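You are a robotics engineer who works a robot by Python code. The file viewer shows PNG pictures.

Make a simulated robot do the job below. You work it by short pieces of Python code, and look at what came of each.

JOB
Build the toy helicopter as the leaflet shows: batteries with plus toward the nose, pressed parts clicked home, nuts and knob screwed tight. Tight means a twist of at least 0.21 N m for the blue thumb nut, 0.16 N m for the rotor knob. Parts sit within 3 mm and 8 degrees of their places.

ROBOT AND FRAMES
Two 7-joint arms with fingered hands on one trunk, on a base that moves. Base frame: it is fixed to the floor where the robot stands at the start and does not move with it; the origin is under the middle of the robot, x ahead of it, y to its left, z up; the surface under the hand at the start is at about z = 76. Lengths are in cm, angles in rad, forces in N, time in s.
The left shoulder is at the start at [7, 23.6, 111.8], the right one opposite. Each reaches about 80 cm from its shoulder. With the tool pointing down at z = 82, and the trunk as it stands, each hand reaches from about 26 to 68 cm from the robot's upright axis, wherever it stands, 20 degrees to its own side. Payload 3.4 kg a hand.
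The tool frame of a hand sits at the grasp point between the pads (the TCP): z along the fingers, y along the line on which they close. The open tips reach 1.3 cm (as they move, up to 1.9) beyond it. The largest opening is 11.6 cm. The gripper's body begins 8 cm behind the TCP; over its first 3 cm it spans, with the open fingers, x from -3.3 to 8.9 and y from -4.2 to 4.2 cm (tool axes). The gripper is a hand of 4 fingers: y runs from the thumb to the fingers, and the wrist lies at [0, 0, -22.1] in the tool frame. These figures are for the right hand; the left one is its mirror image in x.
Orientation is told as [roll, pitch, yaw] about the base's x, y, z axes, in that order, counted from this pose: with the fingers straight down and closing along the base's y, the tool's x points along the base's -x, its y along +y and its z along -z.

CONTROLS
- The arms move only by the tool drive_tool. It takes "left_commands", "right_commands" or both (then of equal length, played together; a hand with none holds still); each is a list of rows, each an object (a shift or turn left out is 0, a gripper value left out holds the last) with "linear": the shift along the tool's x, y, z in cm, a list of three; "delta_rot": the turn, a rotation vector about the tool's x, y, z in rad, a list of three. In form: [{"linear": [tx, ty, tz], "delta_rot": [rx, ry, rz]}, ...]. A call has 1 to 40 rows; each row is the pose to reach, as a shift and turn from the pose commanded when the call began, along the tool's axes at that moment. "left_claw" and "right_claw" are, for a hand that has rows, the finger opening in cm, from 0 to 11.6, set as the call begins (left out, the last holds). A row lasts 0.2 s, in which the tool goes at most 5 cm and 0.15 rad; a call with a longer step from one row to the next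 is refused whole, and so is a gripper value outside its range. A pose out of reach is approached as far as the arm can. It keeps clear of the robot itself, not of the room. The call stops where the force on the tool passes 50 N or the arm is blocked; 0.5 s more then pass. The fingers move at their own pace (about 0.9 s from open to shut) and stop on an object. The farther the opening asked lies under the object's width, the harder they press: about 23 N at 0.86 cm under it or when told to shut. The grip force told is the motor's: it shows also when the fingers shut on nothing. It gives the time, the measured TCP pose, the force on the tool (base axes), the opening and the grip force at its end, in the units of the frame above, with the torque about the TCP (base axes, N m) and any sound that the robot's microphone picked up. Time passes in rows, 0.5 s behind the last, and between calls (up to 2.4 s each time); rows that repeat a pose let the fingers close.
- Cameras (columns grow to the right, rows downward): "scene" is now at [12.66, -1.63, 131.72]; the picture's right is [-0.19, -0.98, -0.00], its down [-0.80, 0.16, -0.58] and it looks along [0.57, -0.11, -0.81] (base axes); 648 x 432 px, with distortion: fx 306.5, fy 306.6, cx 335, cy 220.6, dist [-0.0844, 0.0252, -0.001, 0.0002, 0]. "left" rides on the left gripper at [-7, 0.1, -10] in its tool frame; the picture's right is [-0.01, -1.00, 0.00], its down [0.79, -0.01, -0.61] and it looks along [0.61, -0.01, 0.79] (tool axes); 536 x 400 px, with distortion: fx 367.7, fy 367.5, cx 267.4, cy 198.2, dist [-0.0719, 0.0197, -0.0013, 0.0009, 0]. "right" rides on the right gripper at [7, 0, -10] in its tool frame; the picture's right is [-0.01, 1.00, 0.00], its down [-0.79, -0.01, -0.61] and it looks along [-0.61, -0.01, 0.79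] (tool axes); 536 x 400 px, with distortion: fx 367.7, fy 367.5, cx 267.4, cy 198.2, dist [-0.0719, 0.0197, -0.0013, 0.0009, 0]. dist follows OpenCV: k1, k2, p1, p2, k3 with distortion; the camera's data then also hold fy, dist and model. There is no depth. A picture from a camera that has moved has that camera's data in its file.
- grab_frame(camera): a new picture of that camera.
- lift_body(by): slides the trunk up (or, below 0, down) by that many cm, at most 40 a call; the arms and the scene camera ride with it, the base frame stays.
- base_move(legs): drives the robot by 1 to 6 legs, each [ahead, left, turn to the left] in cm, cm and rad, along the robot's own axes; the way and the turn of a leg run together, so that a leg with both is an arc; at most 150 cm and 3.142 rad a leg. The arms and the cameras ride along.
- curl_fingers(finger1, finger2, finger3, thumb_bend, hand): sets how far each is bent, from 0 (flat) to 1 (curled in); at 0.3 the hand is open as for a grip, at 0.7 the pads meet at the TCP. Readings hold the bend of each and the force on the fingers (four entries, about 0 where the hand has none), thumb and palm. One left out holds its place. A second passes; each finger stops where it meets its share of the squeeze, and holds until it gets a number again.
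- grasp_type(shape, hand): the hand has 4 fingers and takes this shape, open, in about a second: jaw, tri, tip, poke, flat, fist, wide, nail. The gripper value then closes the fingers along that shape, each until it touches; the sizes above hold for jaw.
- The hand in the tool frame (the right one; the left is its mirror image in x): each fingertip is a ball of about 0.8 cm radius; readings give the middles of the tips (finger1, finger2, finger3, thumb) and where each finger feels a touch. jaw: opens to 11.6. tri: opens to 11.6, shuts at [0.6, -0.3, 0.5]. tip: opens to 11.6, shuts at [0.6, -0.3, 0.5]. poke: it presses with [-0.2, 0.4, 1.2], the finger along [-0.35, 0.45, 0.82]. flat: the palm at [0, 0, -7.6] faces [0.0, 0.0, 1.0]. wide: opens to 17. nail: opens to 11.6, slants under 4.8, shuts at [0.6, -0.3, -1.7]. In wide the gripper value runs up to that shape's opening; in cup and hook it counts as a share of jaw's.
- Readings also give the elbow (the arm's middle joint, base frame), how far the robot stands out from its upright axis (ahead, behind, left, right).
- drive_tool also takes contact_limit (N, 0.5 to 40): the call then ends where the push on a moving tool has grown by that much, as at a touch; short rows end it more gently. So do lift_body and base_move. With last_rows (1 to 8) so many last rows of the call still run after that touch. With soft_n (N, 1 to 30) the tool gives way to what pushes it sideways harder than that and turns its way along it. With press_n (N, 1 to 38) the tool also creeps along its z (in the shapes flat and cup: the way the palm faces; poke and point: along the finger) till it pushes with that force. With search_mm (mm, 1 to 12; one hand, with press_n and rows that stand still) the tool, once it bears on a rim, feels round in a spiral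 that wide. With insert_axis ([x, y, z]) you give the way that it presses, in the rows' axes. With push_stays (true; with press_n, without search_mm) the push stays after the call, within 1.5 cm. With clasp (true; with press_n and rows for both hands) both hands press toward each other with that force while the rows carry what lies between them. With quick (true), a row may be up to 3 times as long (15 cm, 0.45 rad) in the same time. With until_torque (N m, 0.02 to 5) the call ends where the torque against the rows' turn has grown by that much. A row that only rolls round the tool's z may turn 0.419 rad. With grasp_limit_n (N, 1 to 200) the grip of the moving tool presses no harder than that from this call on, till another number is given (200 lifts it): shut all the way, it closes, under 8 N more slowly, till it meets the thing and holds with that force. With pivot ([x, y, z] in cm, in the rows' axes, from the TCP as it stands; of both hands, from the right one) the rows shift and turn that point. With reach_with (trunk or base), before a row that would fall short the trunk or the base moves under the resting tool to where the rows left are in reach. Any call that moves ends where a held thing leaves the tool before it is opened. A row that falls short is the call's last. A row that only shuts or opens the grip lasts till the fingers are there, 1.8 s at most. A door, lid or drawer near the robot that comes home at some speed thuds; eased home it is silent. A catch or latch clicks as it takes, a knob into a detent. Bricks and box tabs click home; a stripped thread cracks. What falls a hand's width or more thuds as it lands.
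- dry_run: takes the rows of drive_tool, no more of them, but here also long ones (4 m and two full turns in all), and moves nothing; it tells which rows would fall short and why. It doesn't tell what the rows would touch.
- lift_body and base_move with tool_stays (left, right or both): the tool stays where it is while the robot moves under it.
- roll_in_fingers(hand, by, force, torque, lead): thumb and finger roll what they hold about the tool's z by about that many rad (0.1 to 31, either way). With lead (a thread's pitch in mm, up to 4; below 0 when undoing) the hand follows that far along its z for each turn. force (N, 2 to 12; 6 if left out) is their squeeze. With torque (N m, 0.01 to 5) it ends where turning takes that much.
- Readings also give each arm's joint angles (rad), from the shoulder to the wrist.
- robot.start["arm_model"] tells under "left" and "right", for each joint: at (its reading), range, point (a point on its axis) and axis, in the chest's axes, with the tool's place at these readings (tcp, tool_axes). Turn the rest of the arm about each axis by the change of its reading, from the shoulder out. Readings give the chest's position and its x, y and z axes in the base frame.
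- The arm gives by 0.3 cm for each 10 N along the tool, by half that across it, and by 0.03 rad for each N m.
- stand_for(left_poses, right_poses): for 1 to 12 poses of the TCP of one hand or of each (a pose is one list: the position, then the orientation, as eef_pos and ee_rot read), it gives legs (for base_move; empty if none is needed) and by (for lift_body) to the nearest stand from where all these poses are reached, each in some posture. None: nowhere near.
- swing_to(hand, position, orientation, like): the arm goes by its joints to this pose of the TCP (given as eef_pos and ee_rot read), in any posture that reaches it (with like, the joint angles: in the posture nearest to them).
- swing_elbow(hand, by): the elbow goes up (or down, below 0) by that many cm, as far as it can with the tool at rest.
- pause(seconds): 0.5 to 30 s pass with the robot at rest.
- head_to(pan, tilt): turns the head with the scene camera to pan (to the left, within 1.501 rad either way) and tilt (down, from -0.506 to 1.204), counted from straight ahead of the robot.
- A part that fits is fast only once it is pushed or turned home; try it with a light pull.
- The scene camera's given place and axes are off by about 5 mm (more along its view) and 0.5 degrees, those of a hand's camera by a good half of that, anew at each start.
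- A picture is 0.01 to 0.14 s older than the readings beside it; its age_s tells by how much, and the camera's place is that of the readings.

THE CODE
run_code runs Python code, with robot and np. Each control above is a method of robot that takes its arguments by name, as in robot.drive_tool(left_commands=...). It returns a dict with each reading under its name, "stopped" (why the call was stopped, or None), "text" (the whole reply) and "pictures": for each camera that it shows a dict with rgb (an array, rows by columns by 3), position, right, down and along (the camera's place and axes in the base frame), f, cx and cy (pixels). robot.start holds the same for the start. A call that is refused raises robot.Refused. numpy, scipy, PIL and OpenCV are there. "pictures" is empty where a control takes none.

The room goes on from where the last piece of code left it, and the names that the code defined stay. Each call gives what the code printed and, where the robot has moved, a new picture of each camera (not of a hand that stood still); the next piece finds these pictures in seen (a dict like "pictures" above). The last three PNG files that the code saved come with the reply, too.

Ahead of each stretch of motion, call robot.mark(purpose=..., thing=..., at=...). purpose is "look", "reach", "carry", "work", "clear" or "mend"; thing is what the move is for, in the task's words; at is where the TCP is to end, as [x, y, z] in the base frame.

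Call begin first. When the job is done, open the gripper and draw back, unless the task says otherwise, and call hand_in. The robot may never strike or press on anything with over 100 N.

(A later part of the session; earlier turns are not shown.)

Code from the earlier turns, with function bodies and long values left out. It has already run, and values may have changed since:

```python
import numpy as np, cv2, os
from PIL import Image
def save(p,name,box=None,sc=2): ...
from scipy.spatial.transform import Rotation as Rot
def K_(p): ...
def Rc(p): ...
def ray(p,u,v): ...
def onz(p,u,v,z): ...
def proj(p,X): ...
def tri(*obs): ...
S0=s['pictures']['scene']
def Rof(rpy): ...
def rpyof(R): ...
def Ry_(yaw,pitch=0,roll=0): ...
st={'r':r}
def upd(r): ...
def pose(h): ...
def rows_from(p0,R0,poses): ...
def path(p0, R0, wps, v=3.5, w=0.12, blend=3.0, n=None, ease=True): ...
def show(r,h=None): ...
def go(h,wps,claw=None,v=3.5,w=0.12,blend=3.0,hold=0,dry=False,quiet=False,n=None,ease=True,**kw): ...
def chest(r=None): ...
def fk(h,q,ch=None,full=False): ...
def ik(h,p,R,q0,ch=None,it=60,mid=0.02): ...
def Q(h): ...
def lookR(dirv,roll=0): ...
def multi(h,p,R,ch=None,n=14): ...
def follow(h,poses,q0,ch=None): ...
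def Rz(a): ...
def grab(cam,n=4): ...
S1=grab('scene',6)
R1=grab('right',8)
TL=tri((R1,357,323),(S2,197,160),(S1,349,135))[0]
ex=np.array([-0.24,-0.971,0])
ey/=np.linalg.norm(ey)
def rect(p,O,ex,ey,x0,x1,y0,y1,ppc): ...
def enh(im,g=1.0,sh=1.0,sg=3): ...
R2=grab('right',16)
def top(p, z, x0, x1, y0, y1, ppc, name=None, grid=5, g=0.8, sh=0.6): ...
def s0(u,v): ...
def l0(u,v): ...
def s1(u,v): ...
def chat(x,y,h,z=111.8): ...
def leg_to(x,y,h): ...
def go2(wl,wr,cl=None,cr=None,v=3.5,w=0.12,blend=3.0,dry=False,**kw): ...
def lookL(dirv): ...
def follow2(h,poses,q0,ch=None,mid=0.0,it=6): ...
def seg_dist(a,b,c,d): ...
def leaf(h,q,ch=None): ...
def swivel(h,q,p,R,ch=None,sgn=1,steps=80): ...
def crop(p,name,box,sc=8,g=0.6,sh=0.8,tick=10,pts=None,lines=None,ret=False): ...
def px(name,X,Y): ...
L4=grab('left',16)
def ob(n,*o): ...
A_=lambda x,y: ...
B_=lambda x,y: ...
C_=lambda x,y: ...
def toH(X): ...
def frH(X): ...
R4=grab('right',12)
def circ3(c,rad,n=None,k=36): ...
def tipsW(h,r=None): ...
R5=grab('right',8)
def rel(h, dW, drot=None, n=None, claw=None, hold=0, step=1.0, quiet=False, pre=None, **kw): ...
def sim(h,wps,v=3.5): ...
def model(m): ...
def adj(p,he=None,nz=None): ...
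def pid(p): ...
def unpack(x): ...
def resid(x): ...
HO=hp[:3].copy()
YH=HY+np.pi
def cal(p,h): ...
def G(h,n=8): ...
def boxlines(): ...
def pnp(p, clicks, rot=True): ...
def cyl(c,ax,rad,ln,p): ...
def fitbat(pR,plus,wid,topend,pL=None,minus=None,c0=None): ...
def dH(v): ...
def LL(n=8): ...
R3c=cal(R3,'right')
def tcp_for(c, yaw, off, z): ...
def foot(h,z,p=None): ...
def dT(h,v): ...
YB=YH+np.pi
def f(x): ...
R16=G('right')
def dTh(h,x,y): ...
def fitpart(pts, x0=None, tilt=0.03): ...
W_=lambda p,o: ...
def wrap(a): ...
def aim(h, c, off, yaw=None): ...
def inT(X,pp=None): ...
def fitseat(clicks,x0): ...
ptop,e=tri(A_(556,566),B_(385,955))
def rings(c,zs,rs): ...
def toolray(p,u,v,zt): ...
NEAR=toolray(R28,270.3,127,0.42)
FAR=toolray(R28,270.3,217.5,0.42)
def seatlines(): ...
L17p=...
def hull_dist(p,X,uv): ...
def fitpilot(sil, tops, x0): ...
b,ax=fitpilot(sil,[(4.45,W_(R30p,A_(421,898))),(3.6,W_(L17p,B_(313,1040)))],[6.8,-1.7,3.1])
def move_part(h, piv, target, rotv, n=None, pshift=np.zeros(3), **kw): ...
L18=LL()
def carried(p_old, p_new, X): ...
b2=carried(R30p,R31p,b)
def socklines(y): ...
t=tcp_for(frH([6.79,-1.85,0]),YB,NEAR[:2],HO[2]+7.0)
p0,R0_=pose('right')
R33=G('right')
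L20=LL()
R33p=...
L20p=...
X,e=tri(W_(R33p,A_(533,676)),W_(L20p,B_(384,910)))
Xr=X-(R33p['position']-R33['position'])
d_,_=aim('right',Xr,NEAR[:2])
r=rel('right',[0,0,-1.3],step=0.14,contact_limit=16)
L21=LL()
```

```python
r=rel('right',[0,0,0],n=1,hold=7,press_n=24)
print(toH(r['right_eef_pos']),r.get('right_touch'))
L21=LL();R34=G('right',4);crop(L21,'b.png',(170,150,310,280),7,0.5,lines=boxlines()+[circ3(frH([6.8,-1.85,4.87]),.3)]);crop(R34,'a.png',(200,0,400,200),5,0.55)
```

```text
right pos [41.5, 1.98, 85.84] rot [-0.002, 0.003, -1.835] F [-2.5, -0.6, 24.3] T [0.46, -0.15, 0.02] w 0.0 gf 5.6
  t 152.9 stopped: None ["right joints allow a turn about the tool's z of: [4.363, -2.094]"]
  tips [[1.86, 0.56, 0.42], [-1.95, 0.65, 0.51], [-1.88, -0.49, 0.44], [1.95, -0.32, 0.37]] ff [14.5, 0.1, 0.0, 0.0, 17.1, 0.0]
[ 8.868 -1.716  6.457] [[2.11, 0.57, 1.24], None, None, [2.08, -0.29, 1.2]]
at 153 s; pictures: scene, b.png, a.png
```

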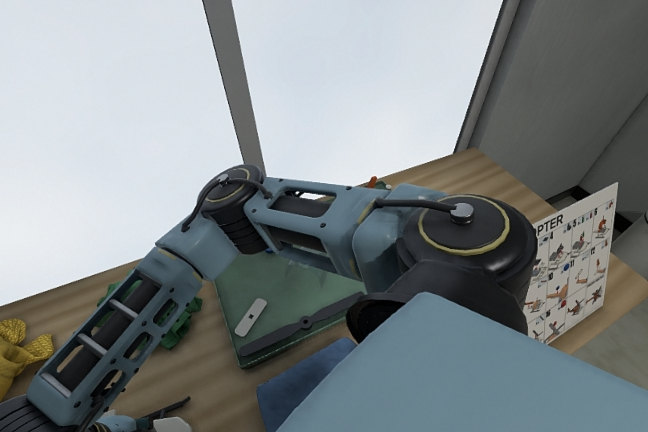

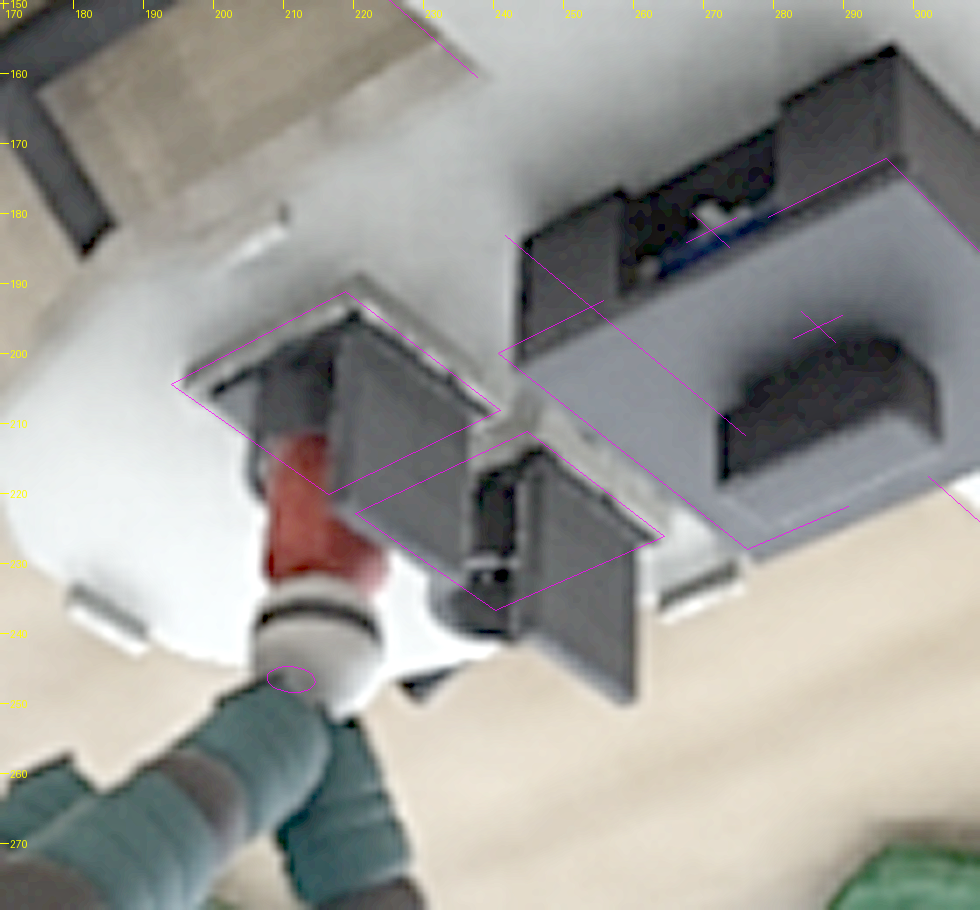

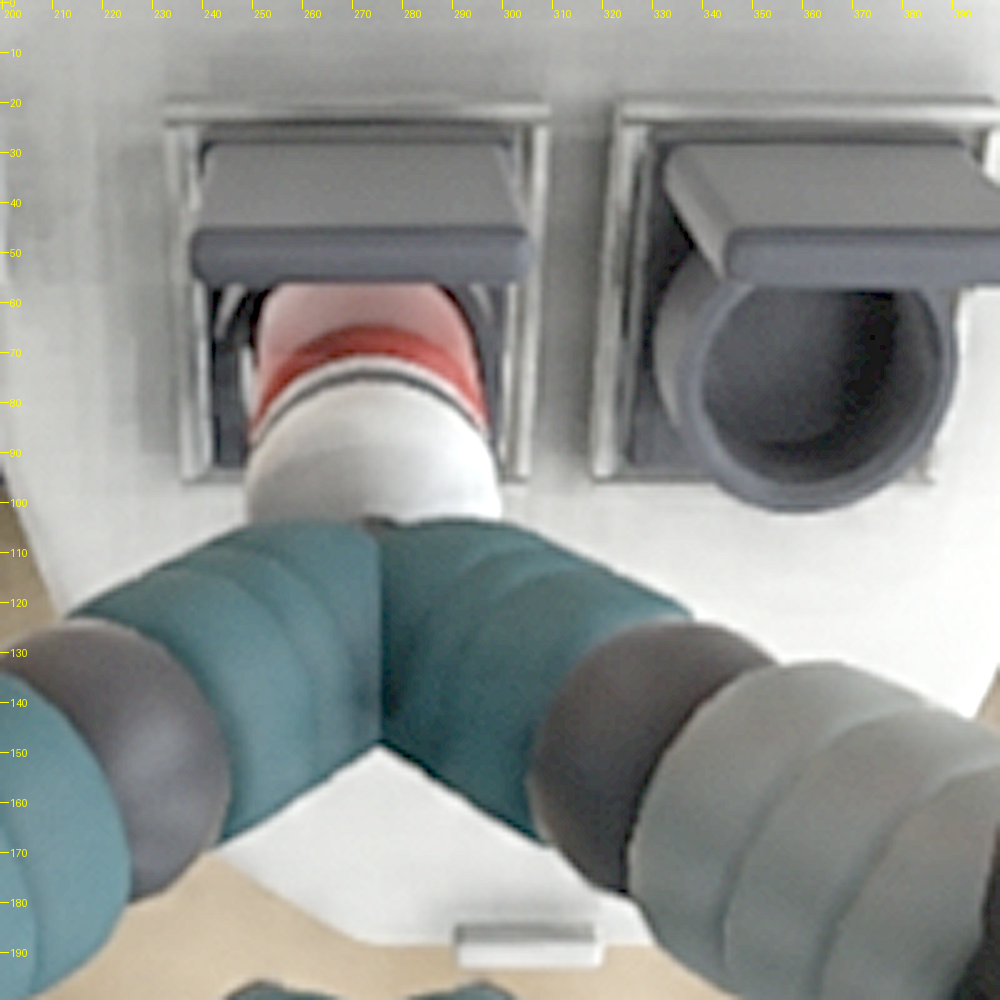

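```python
crop(L17p,'a.png',(185,220,230,280),18,0.6,sh=0.5,lines=[circ3(b+ax*4.45,.3,ax),circ3(b+ax*4.8,.3,ax),circ3(b,.84,ax)])
L18p=dict(L18);L18p.update({k:L17p[k] for k in ('position','right','down','along')})
crop(L18p,'b.png',(190,205,240,272),16,0.6,sh=0.5,lines=[circ3(b2+[0,0,4.45],.3),circ3(b2+[0,0,4.8],.3),circ3(b2,.84),circ3(frH([6.79,-1.85,1.55]),1.2)])
crop(R16,'c.png',(190,175,260,285),10,0.6,sh=0.5,lines=[circ3([*ptop[:2],76.45],.84),circ3(ptop,.3)])
for p_,uv in ((L4,(255.5,336)),):
    pass
```

```text
at 153 s; pictures: a.png, b.png, c.png
```

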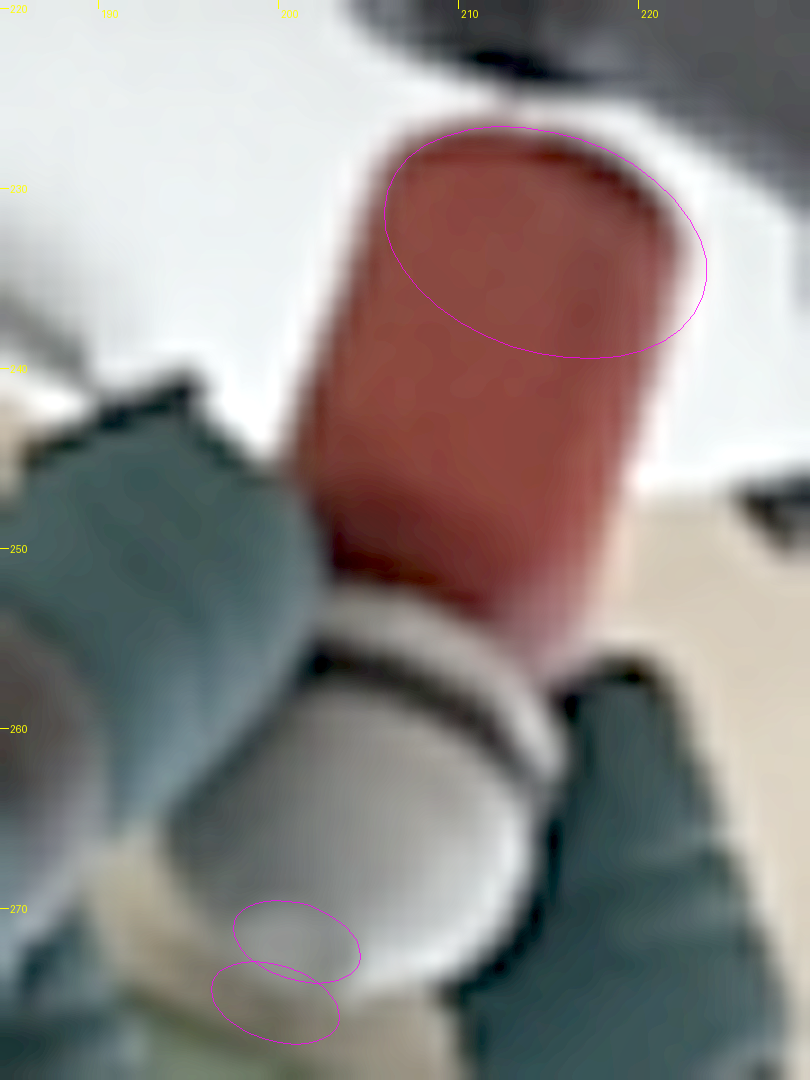

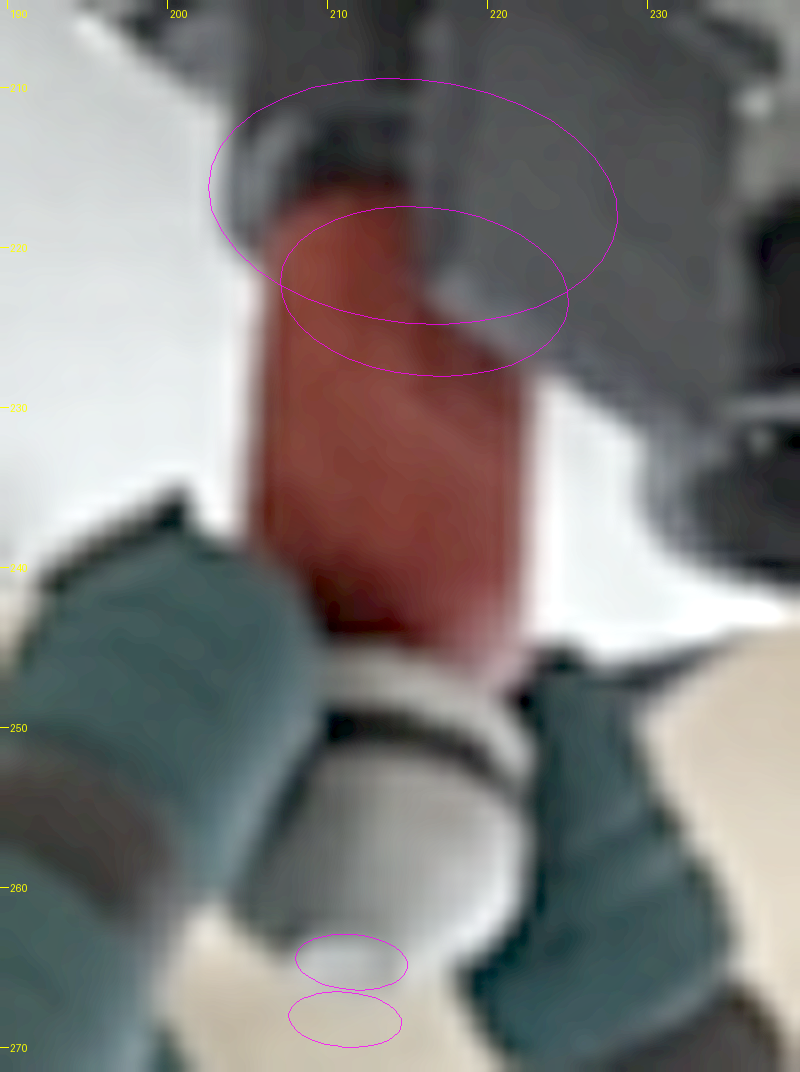

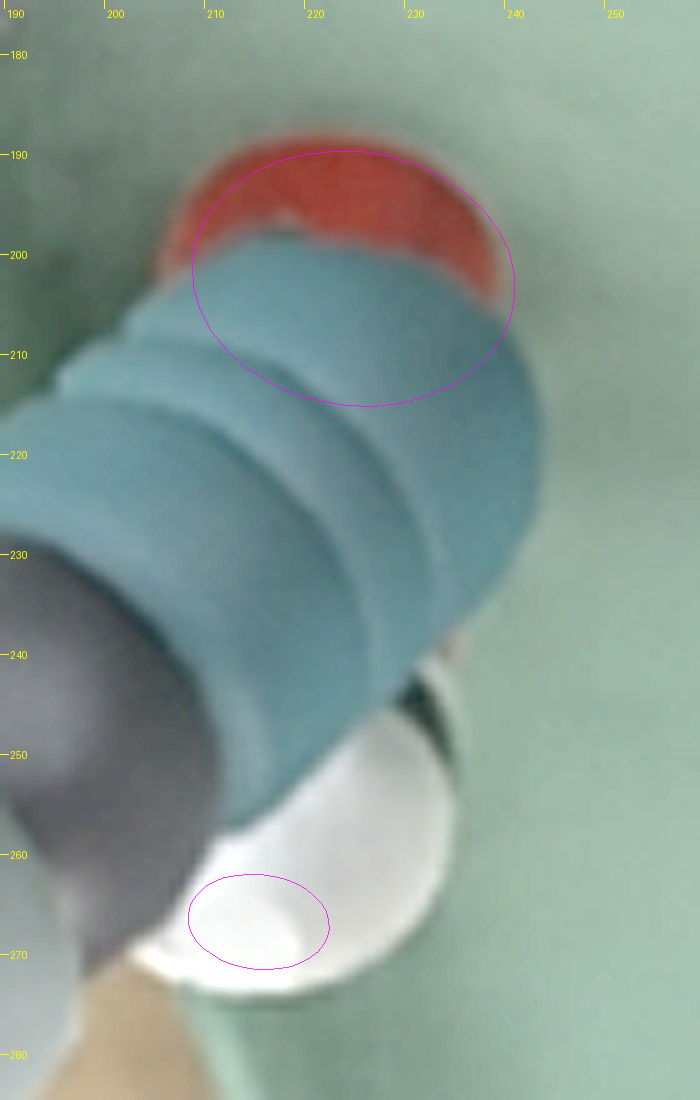

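```python
crop(S0,'a.png',(520,120,580,170),14,0.7);crop(S1,'b.png',(265,115,325,165),14,0.7);crop(R1,'c.png',(240,320,330,380),11,0.7)
```

```text
at 153 s; pictures: a.png, b.png, c.png
```

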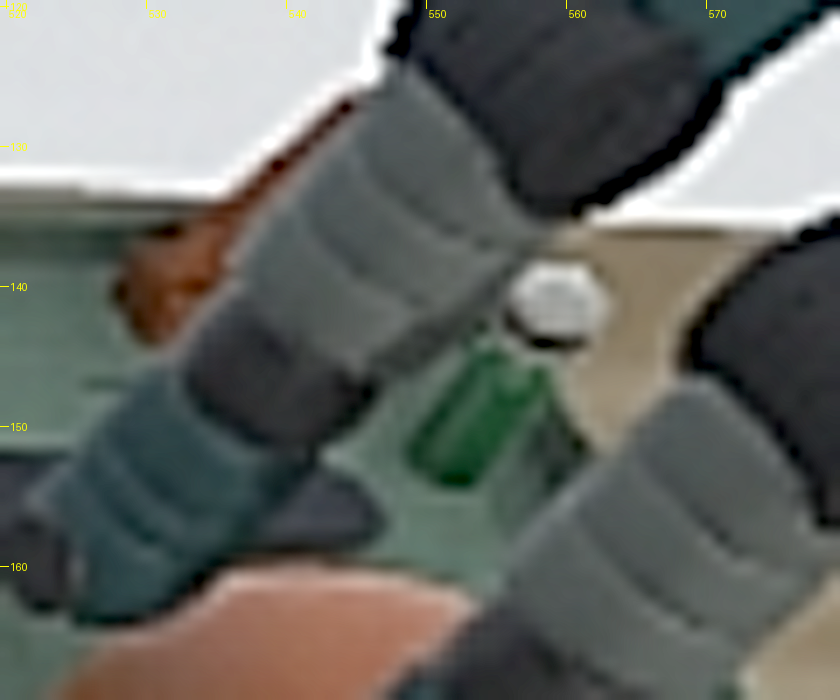

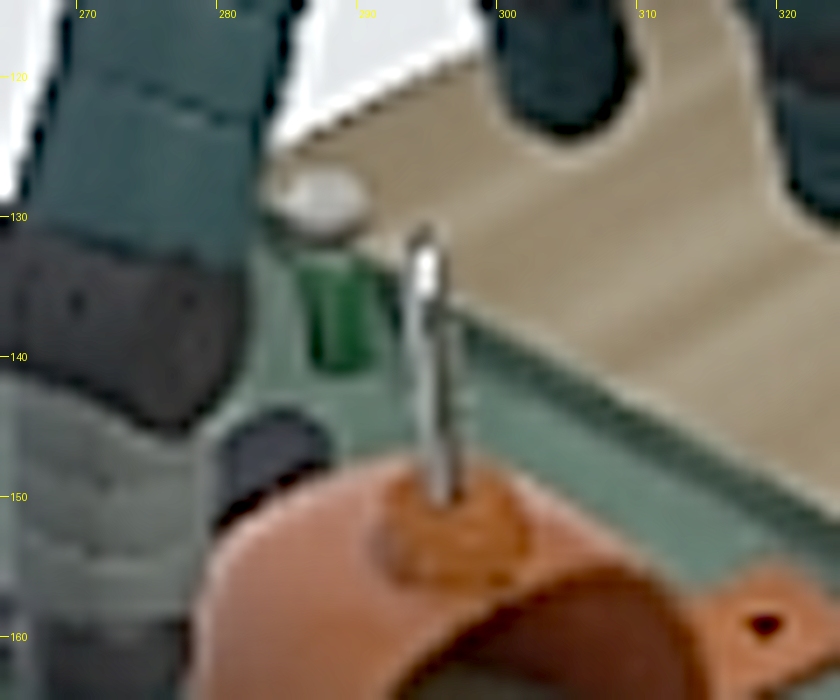

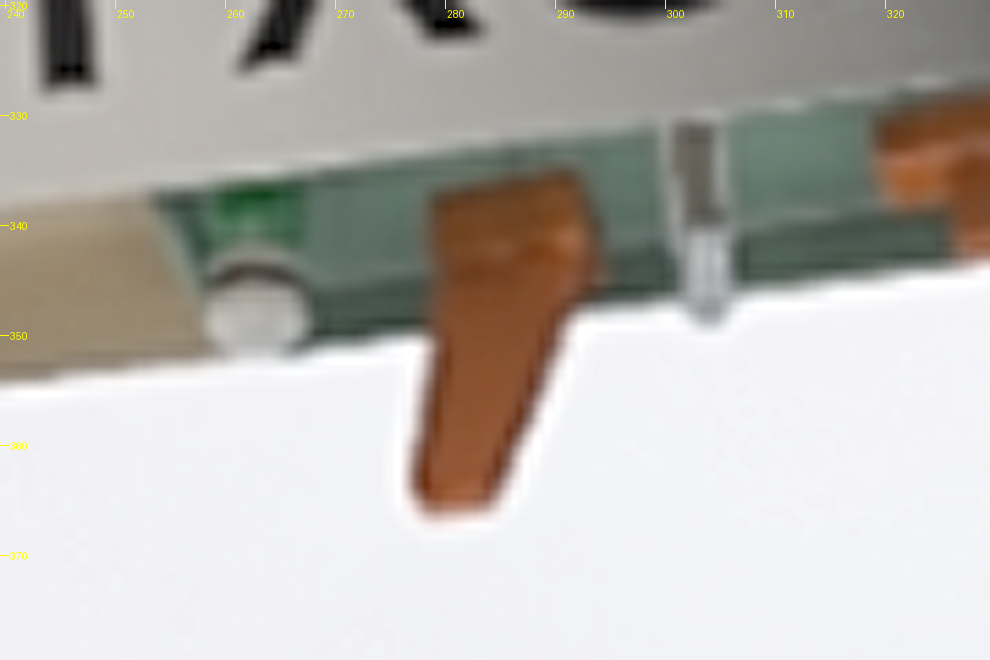

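```python
R1c=cal(R1,'right')
print(onz(R1c,262.9,347,80.15),onz(*B_(325,210),80.15),onz(*A_(555,305),80.15))
print('mast',tri((R1c,303.7,347.5),(cal(R4,'right'),242.5,266),(cal(R5,'right'),240.5,300)))
print('fin top',tri((R1c,281,365.5),(R3c,104,29)))
yw=-0.35;t=tcp_for([63.7,-72.1],yw,FAR[:2],85)
wp=[(pose('right')[0]+[0,0,3],Ry_(YB)),([54,-15,95],Ry_(3.4)),([64,-48,96],Ry_(1.2)),(t+[1,2,7],Ry_(yw+0.1)),(t,Ry_(yw)),(t-[0,0,4.6],Ry_(yw))]
d=go('right',wp,dry=True,w=0.14)
```

```text
[ 63.313 -72.633  80.15 ] [ 63.24  -72.189  80.15 ] [ 62.928 -72.708  80.15 ]
mast (array([ 51.139, -60.073,  90.126]), [0.07, 0.07, 0.04])
fin top (array([ 68.027, -71.246,  81.889]), [0.04, 0.04])
40 right hand would fall short: row 25, 26, 27, 28, 29, 30, 31, 32, 33, 34, 35, 36, 37, 38, 39, 40 (row 25: joint 7 at its end (1 is at the shoulder); short by 1.0 cm and 2.356 rad; another posture of the arm reaches the last pose; with reach_with the robot looks for a place from which the rows are in reach)
right fingertips at the last pose, as now bent (base frame): [[60.3, -70.5, 79.9], [63.9, -71.7, 79.8], [63.5, -72.8, 79.8], [60.0, -71.4, 79.9]]
at 153 s; pictures: scene
```

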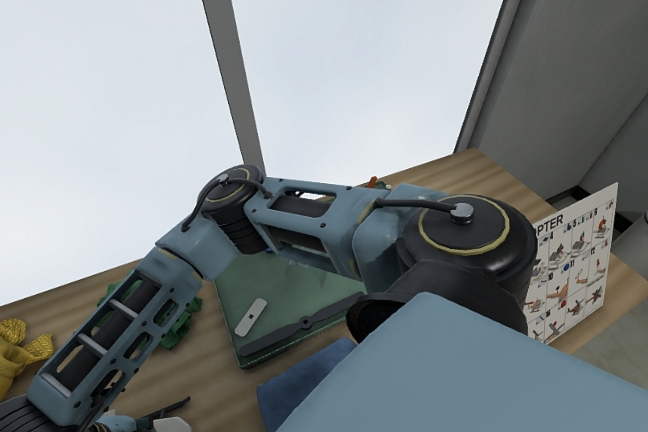

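```python
def rows_from(p0,R0,poses):
    out=[];prev=np.zeros(3)
    for p,R in poses:
        v=Rot.from_matrix(R0.T@R).as_rotvec();a=np.linalg.norm(v)
        if a>1e-6:
            v2=v*(a-2*np.pi)/a
            if np.linalg.norm(v2-prev)<np.linalg.norm(v-prev): v=v2
        prev=v;out.append(dict(linear=[float(x) for x in R0.T@(np.array(p)-p0)],delta_rot=[float(x) for x in v]))
    return out
yw=0.65;t=tcp_for([63.3,-72.5],yw,FAR[:2],85)
wp=[(pose('right')[0]+[0,0,3],Ry_(YB)),([54,-15,94],Ry_(3.5)),([65,-48,95],Ry_(1.7)),(t+[1,3,7],Ry_(yw+0.1)),(t,Ry_(yw))]
d=go('right',wp+[(t-[0,0,4.6],Ry_(yw))],dry=True,w=0.125)
if 'every row' in d['text']:
    robot.mark(purpose="reach", thing="green pilot", at=[float(t[0]),float(t[1]),80.6])
    r=rel('right',[0,0,2.5],step=1.3,quiet=True)
    r=go('right',wp[1:],claw=2.5,w=0.125);print(r['right_elbow'],r['right_joint angles'],leaf('right',Q('right')))
    R35=G('right');crop(R35,'a.png',(180,80,380,260),6,0.6,lines=foot('right',80.15))
```

```text
36 every row is in reach
right fingertips at the last pose, as now bent (base frame): [[59.8, -74.4, 79.9], [62.7, -72.0, 79.8], [63.4, -72.9, 79.8], [60.3, -75.1, 79.9]]
right pos [61.77, -73.52, 84.97] rot [0.004, -0.003, 0.649] F [-0.5, -0.6, 0.2] T [-0.03, -0.01, -0.01] w 2.44 gf 0.0
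  t 162.4 stopped: None ["right joints allow a turn about the tool's z of: [2.443, -3.491]"]
[36.71, -59.72, 118.73] [1.042, 1.621, -1.599, 0.93, -1.192, 1.148, 0.504] 16.6
at 162 s; pictures: scene, right, a.png
```

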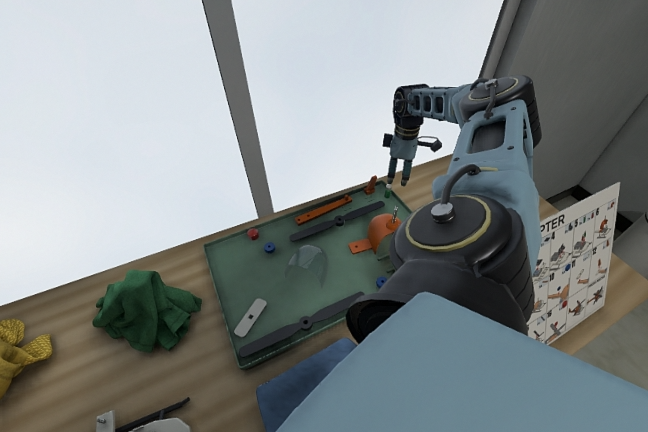

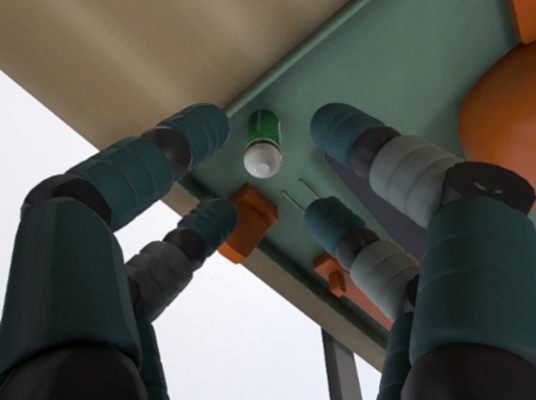

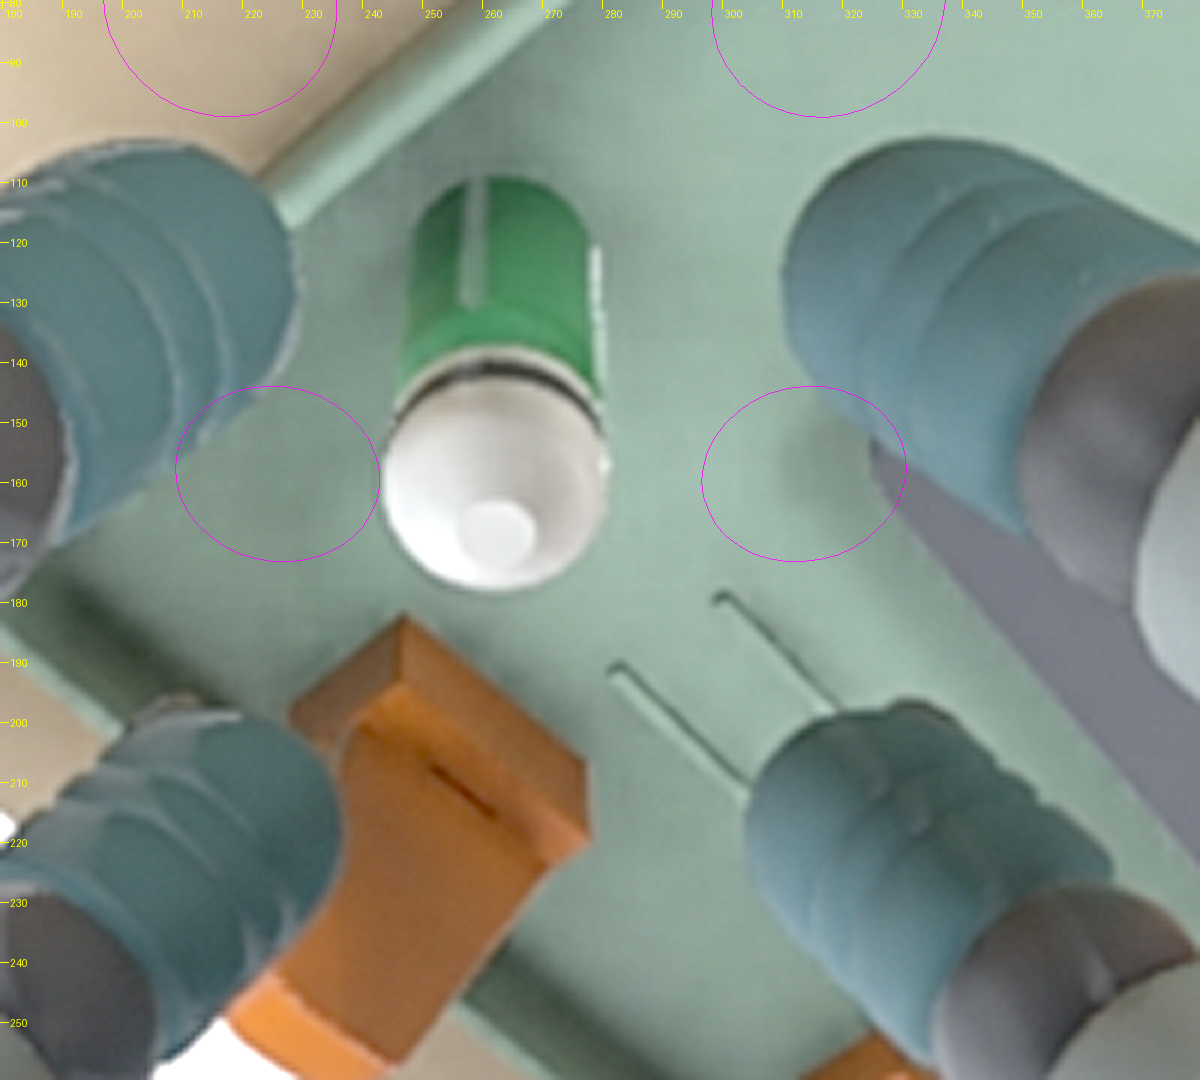

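```python
import inspect
print(pose('right'),Q('right'))
```

```text
(array([ 61.77, -73.52,  84.97]), array([[-0.797, -0.604, -0.   ],
       [-0.604,  0.797,  0.005],
       [-0.003,  0.004, -1.   ]])) [ 1.042  1.621 -1.599  0.93  -1.192  1.148  0.504]
at 162 s; pictures: none, as the robot has not moved
```

View /tmp/a.png

```text
The path /tmp/a.png does not exist. Please provide a valid path.
```

```python
import os;print(os.getcwd())
cg=onz(*A_(497,535),81.07);print(cg)
d_,_=aim('right',cg,FAR[:2])
p=R35
T=tipsW('right');print(T, st['r']['right_fingertips'])
Lns=[circ3(np.r_[cg[:2],80.1],0.8),circ3(cg,0.4)]+[(circ3(np.r_[(t+d_)[:2],80.1],0.8),(0,255,255,200)) for t in T]
crop(p,'a.png',(130,100,410,380),4,lines=Lns)
```

```text
/workdir/runs/start0
[ 63.387 -72.66   81.07 ]
aim [ 0.285 -0.103  0.   ] 0
[[ 59.053 -73.031  84.523]
 [ 61.999 -70.708  84.514]
 [ 64.449 -74.02   84.387]
 [ 61.528 -76.375  84.456]] [[1.87, 2.03, 0.45], [-1.88, 2.1, 0.47], [-1.83, -2.02, 0.58], [1.92, -2.13, 0.5]]
at 162 s; pictures: a.png
```

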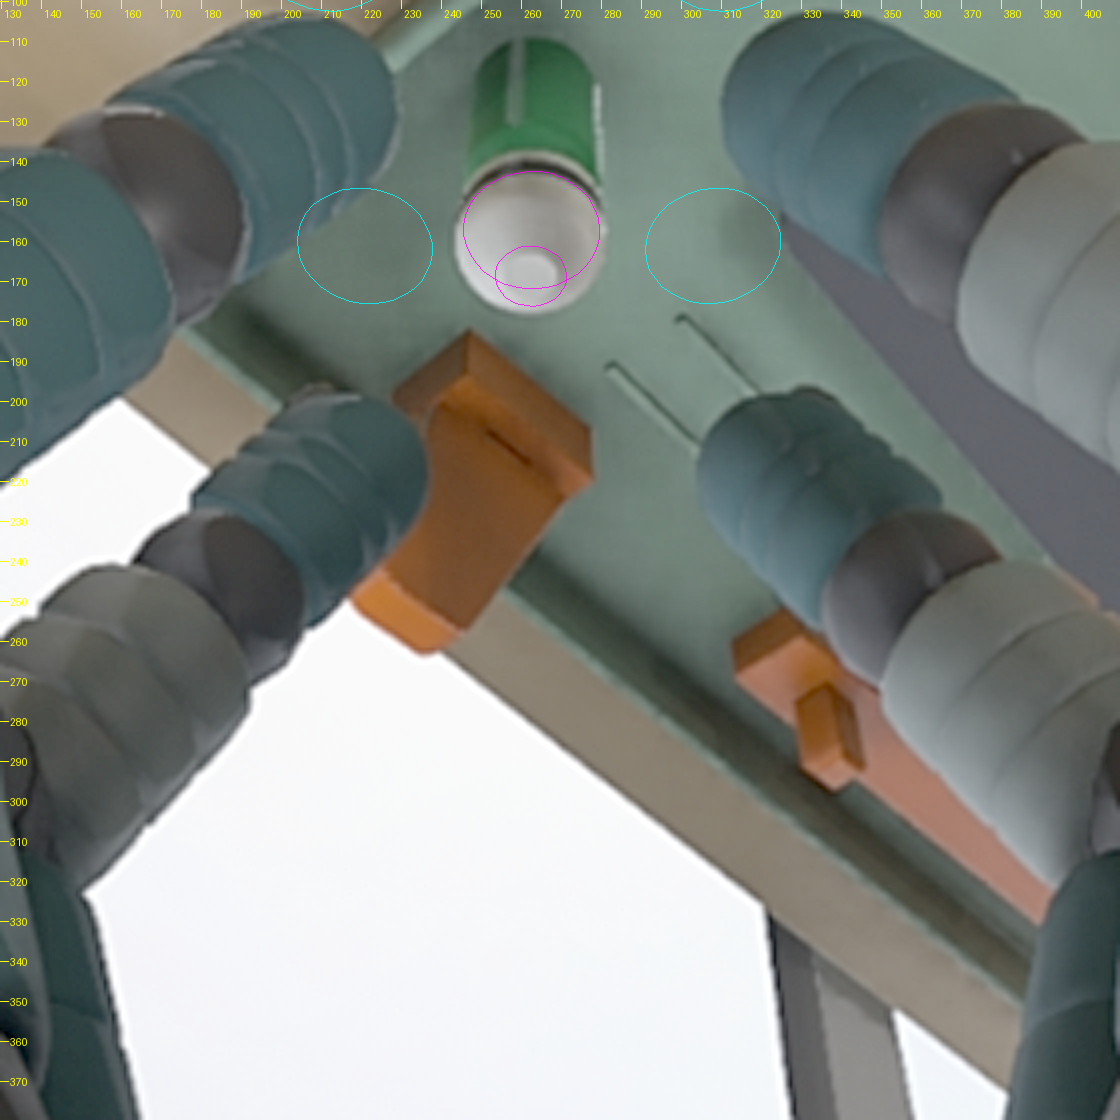

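```python
p0,R0=pose('right')
r=rel('right',[d_[0],d_[1],80.5-p0[2]],n=3,pre=[d_[0],d_[1],-1.2],contact_limit=8)
r=rel('right',[0,0,0],n=1,hold=3,claw=0,grasp_limit_n=10)
R36=G('right');crop(R36,'a.png',(130,60,410,340),3)
```

```text
right pos [62.07, -73.64, 80.55] rot [0.002, 0.0, 0.647] F [-0.1, 0.9, -0.2] T [0.01, -0.02, 0.01] w 2.44 gf 0.0
  t 164.6 stopped: None ["right joints allow a turn about the tool's z of: [2.443, -3.316]"]
  tips [[1.87, 2.03, 0.45], [-1.88, 2.1, 0.47], [-1.83, -2.02, 0.58], [1.92, -2.13, 0.5]] ff [0.0, 0.0, 0.1, 0.1, 0.0, 0.0]
right pos [62.05, -73.66, 80.57] rot [0.002, 0.0, 0.647] F [-0.2, -0.2, -0.4] T [-0.03, 0.0, -0.02] w 0.19 gf 10.2
  t 166.5 stopped: None ["right joints allow a turn about the tool's z of: [2.443, -3.316]"]
  tips [[1.86, 0.77, 0.35], [-1.92, 1.49, 0.41], [-1.9, -1.31, 0.42], [1.95, -0.28, 0.44]] ff [0.0, 8.6, 8.4, 0.1, 0.1, 0.0]
at 167 s; pictures: scene, right, a.png
```

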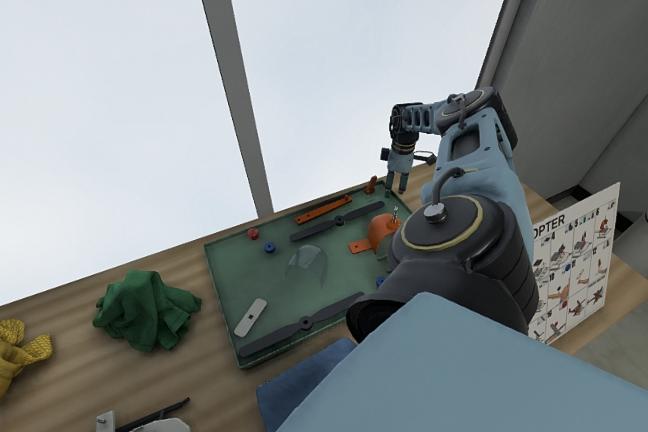

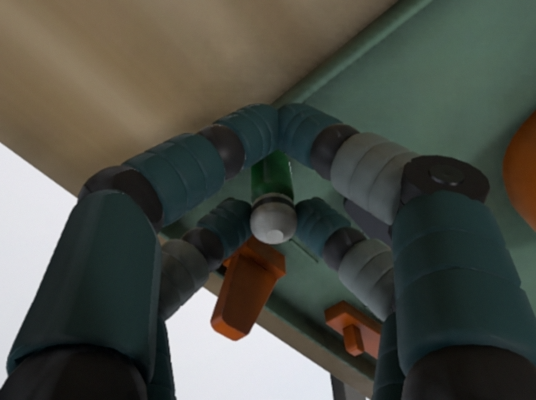

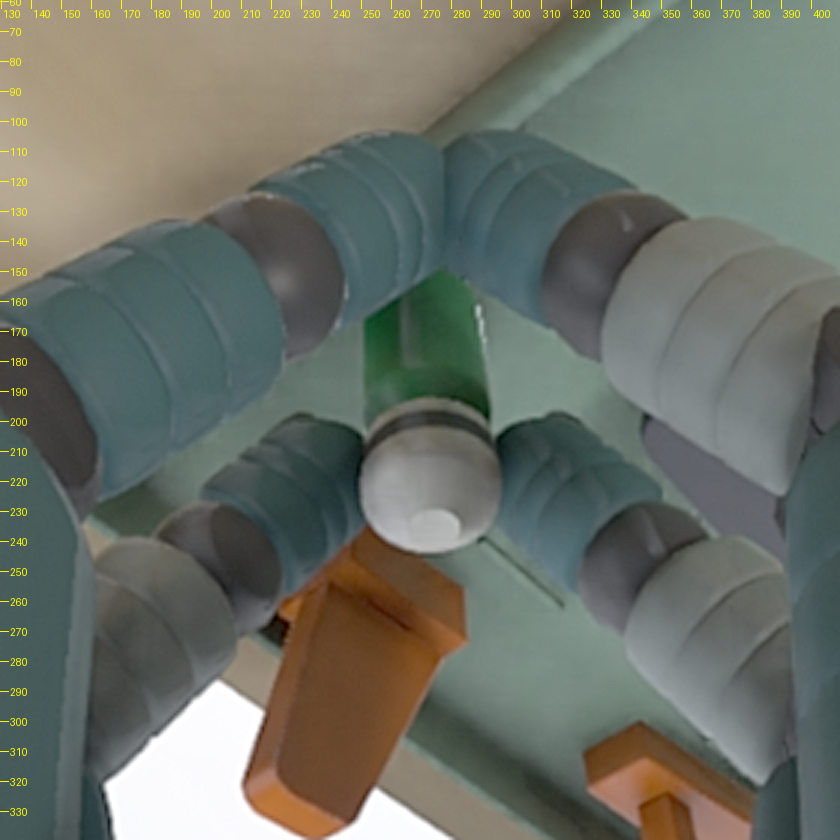

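```python
cs=frH([6.79,1.85,0]);tg=tcp_for(cs,YH,FAR[:2],HO[2]+3.0+4.1);print(tg)
p0,R0=pose('right')
wps=[(p0+[0,0,4.5],R0),(np.array([60.,-62,90.5]),Ry_(0.75)),(np.array([50.,-20,91.5]),Ry_(1.15)),(tg+[0,0,3.0],Ry_(YH)),(tg,Ry_(YH))]
sim('right',wps)
robot.mark(purpose='carry',thing='green pilot',at=list(map(float,tg)))
r=go('right',wps,v=3.6,hold=1)
R37=G('right');L20=LL()
crop(R37,'a.png',(190,120,350,280),7)
crop(L20,'b.png',(170,110,310,280),7,lines=boxlines()+seatlines())
```

```text
[45.017  1.463 86.483]
  maxerr 0.0 minmargin 0.14 leaf 15.9 min elbow z 108.6 end [ 1.149  0.215 -1.5    1.727 -1.981  1.61   2.113] [ 50.681 -28.495 108.578]
right pos [44.92, 1.35, 86.36] rot [0.0, 0.001, 1.306] F [0.5, 0.4, 0.0] T [0.01, 0.03, -0.02] w 0.18 gf 10.2
  t 172.9 stopped: None ["right joints allow a turn about the tool's z of: [1.222, -5.061]"]
at 173 s; pictures: scene, right, a.png, b.png
```

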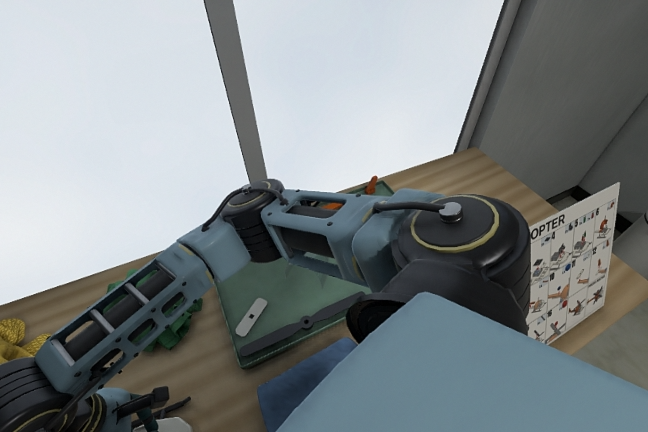

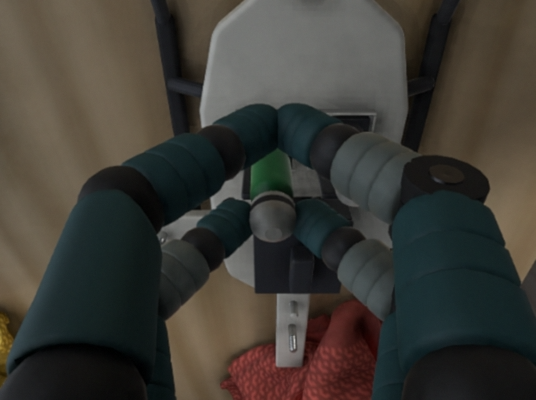

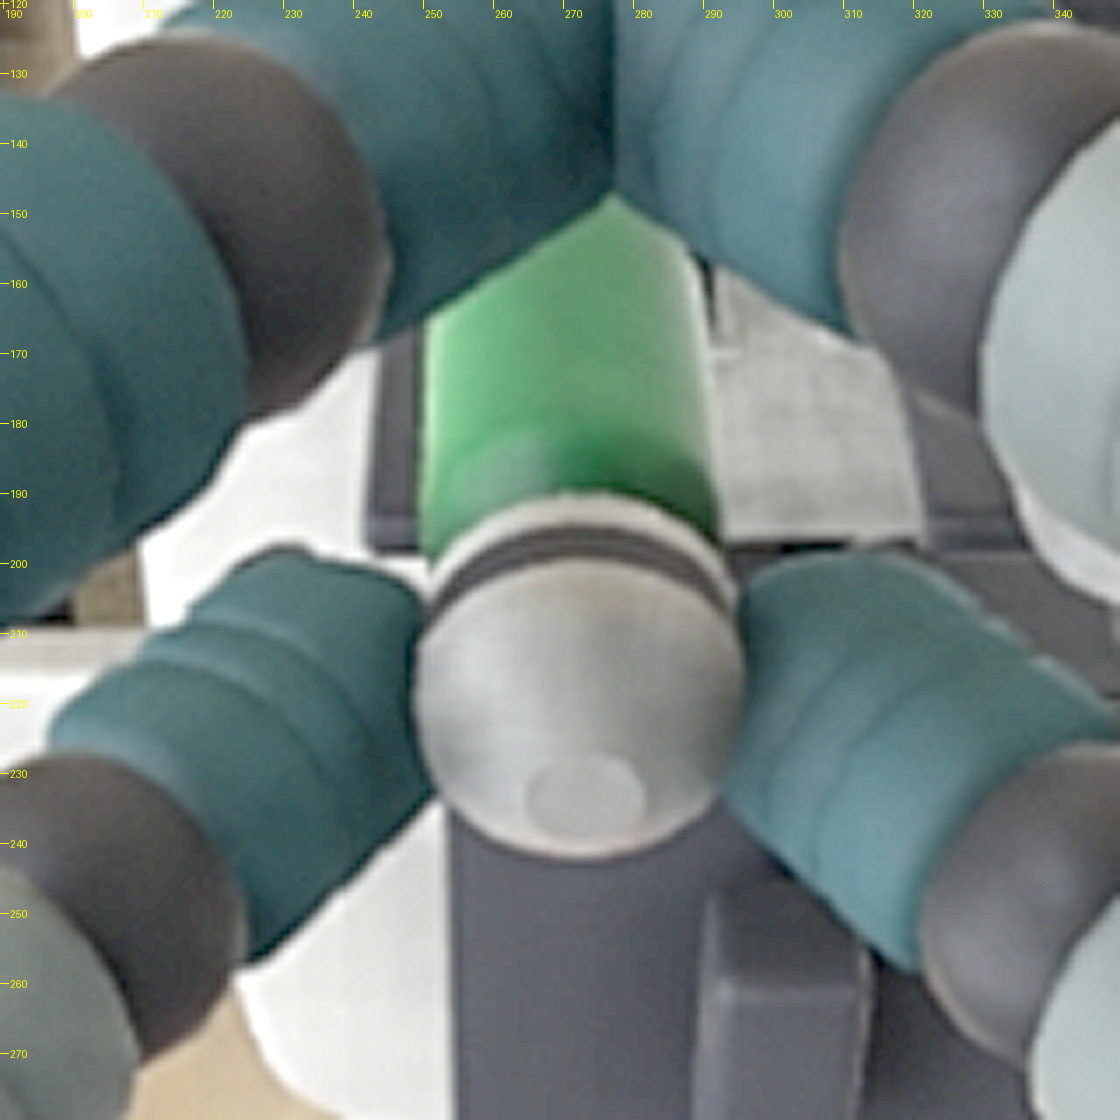

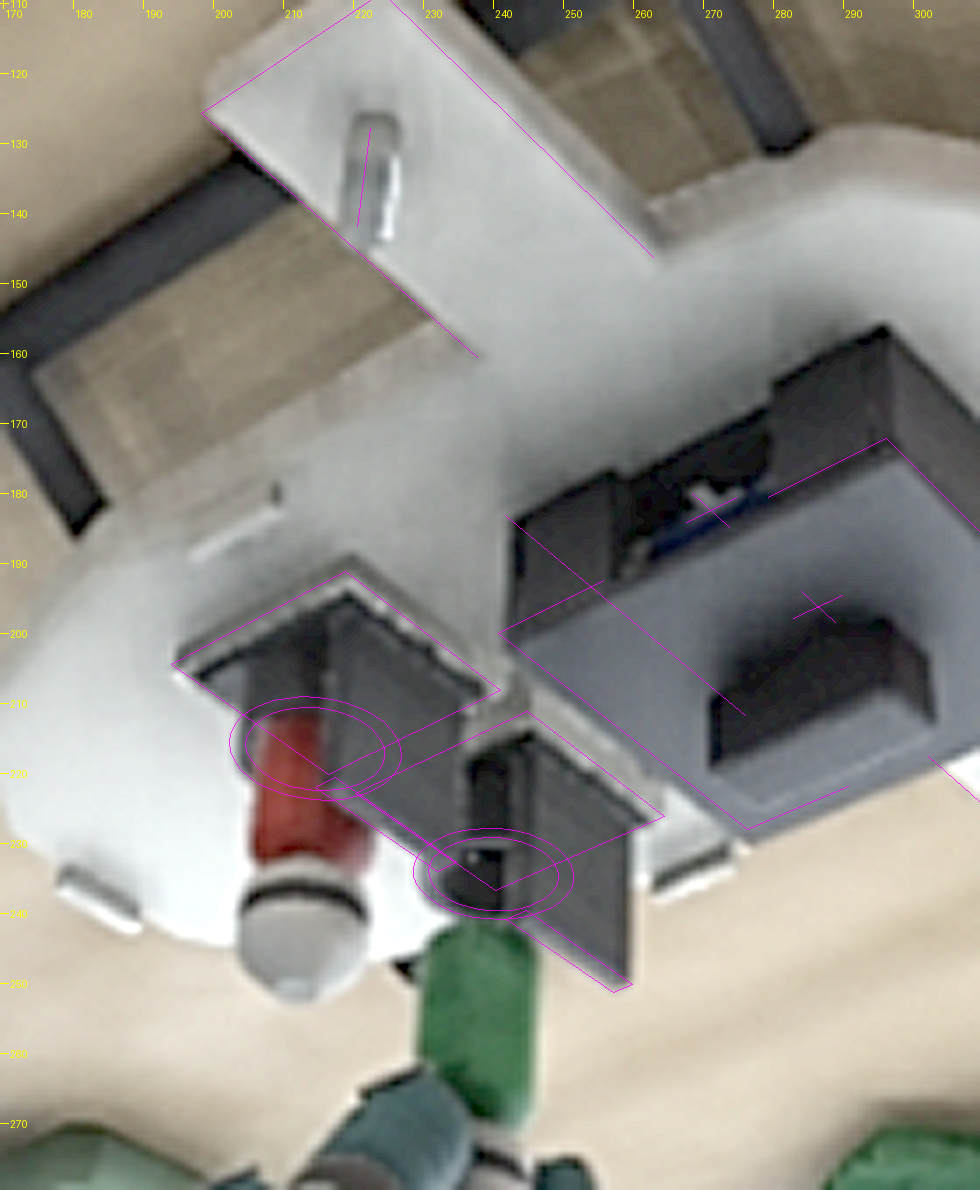

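```python
L20c=pnp(L20,[('box_bot_rearR',B_(885,326)),('box_bot_frontR',B_(512,522)),([2.89,2.63,2.2],B_(749,843)),([2.89,-2.63,2.2],B_(507,648)),([4.93,-3.41,0],B_(352,554)),([8.16,-3.41,0],B_(175,652))])
crop(L20c,'b.png',(195,205,275,295),12,lines=seatlines())
crop(R37,'c.png',(150,60,420,380),4,lines=boxlines()+seatlines())
```

```text
pnp [-0.125  0.    -0.019  0.001 -0.001  0.001] rms px 0.5
at 173 s; pictures: b.png, c.png
```

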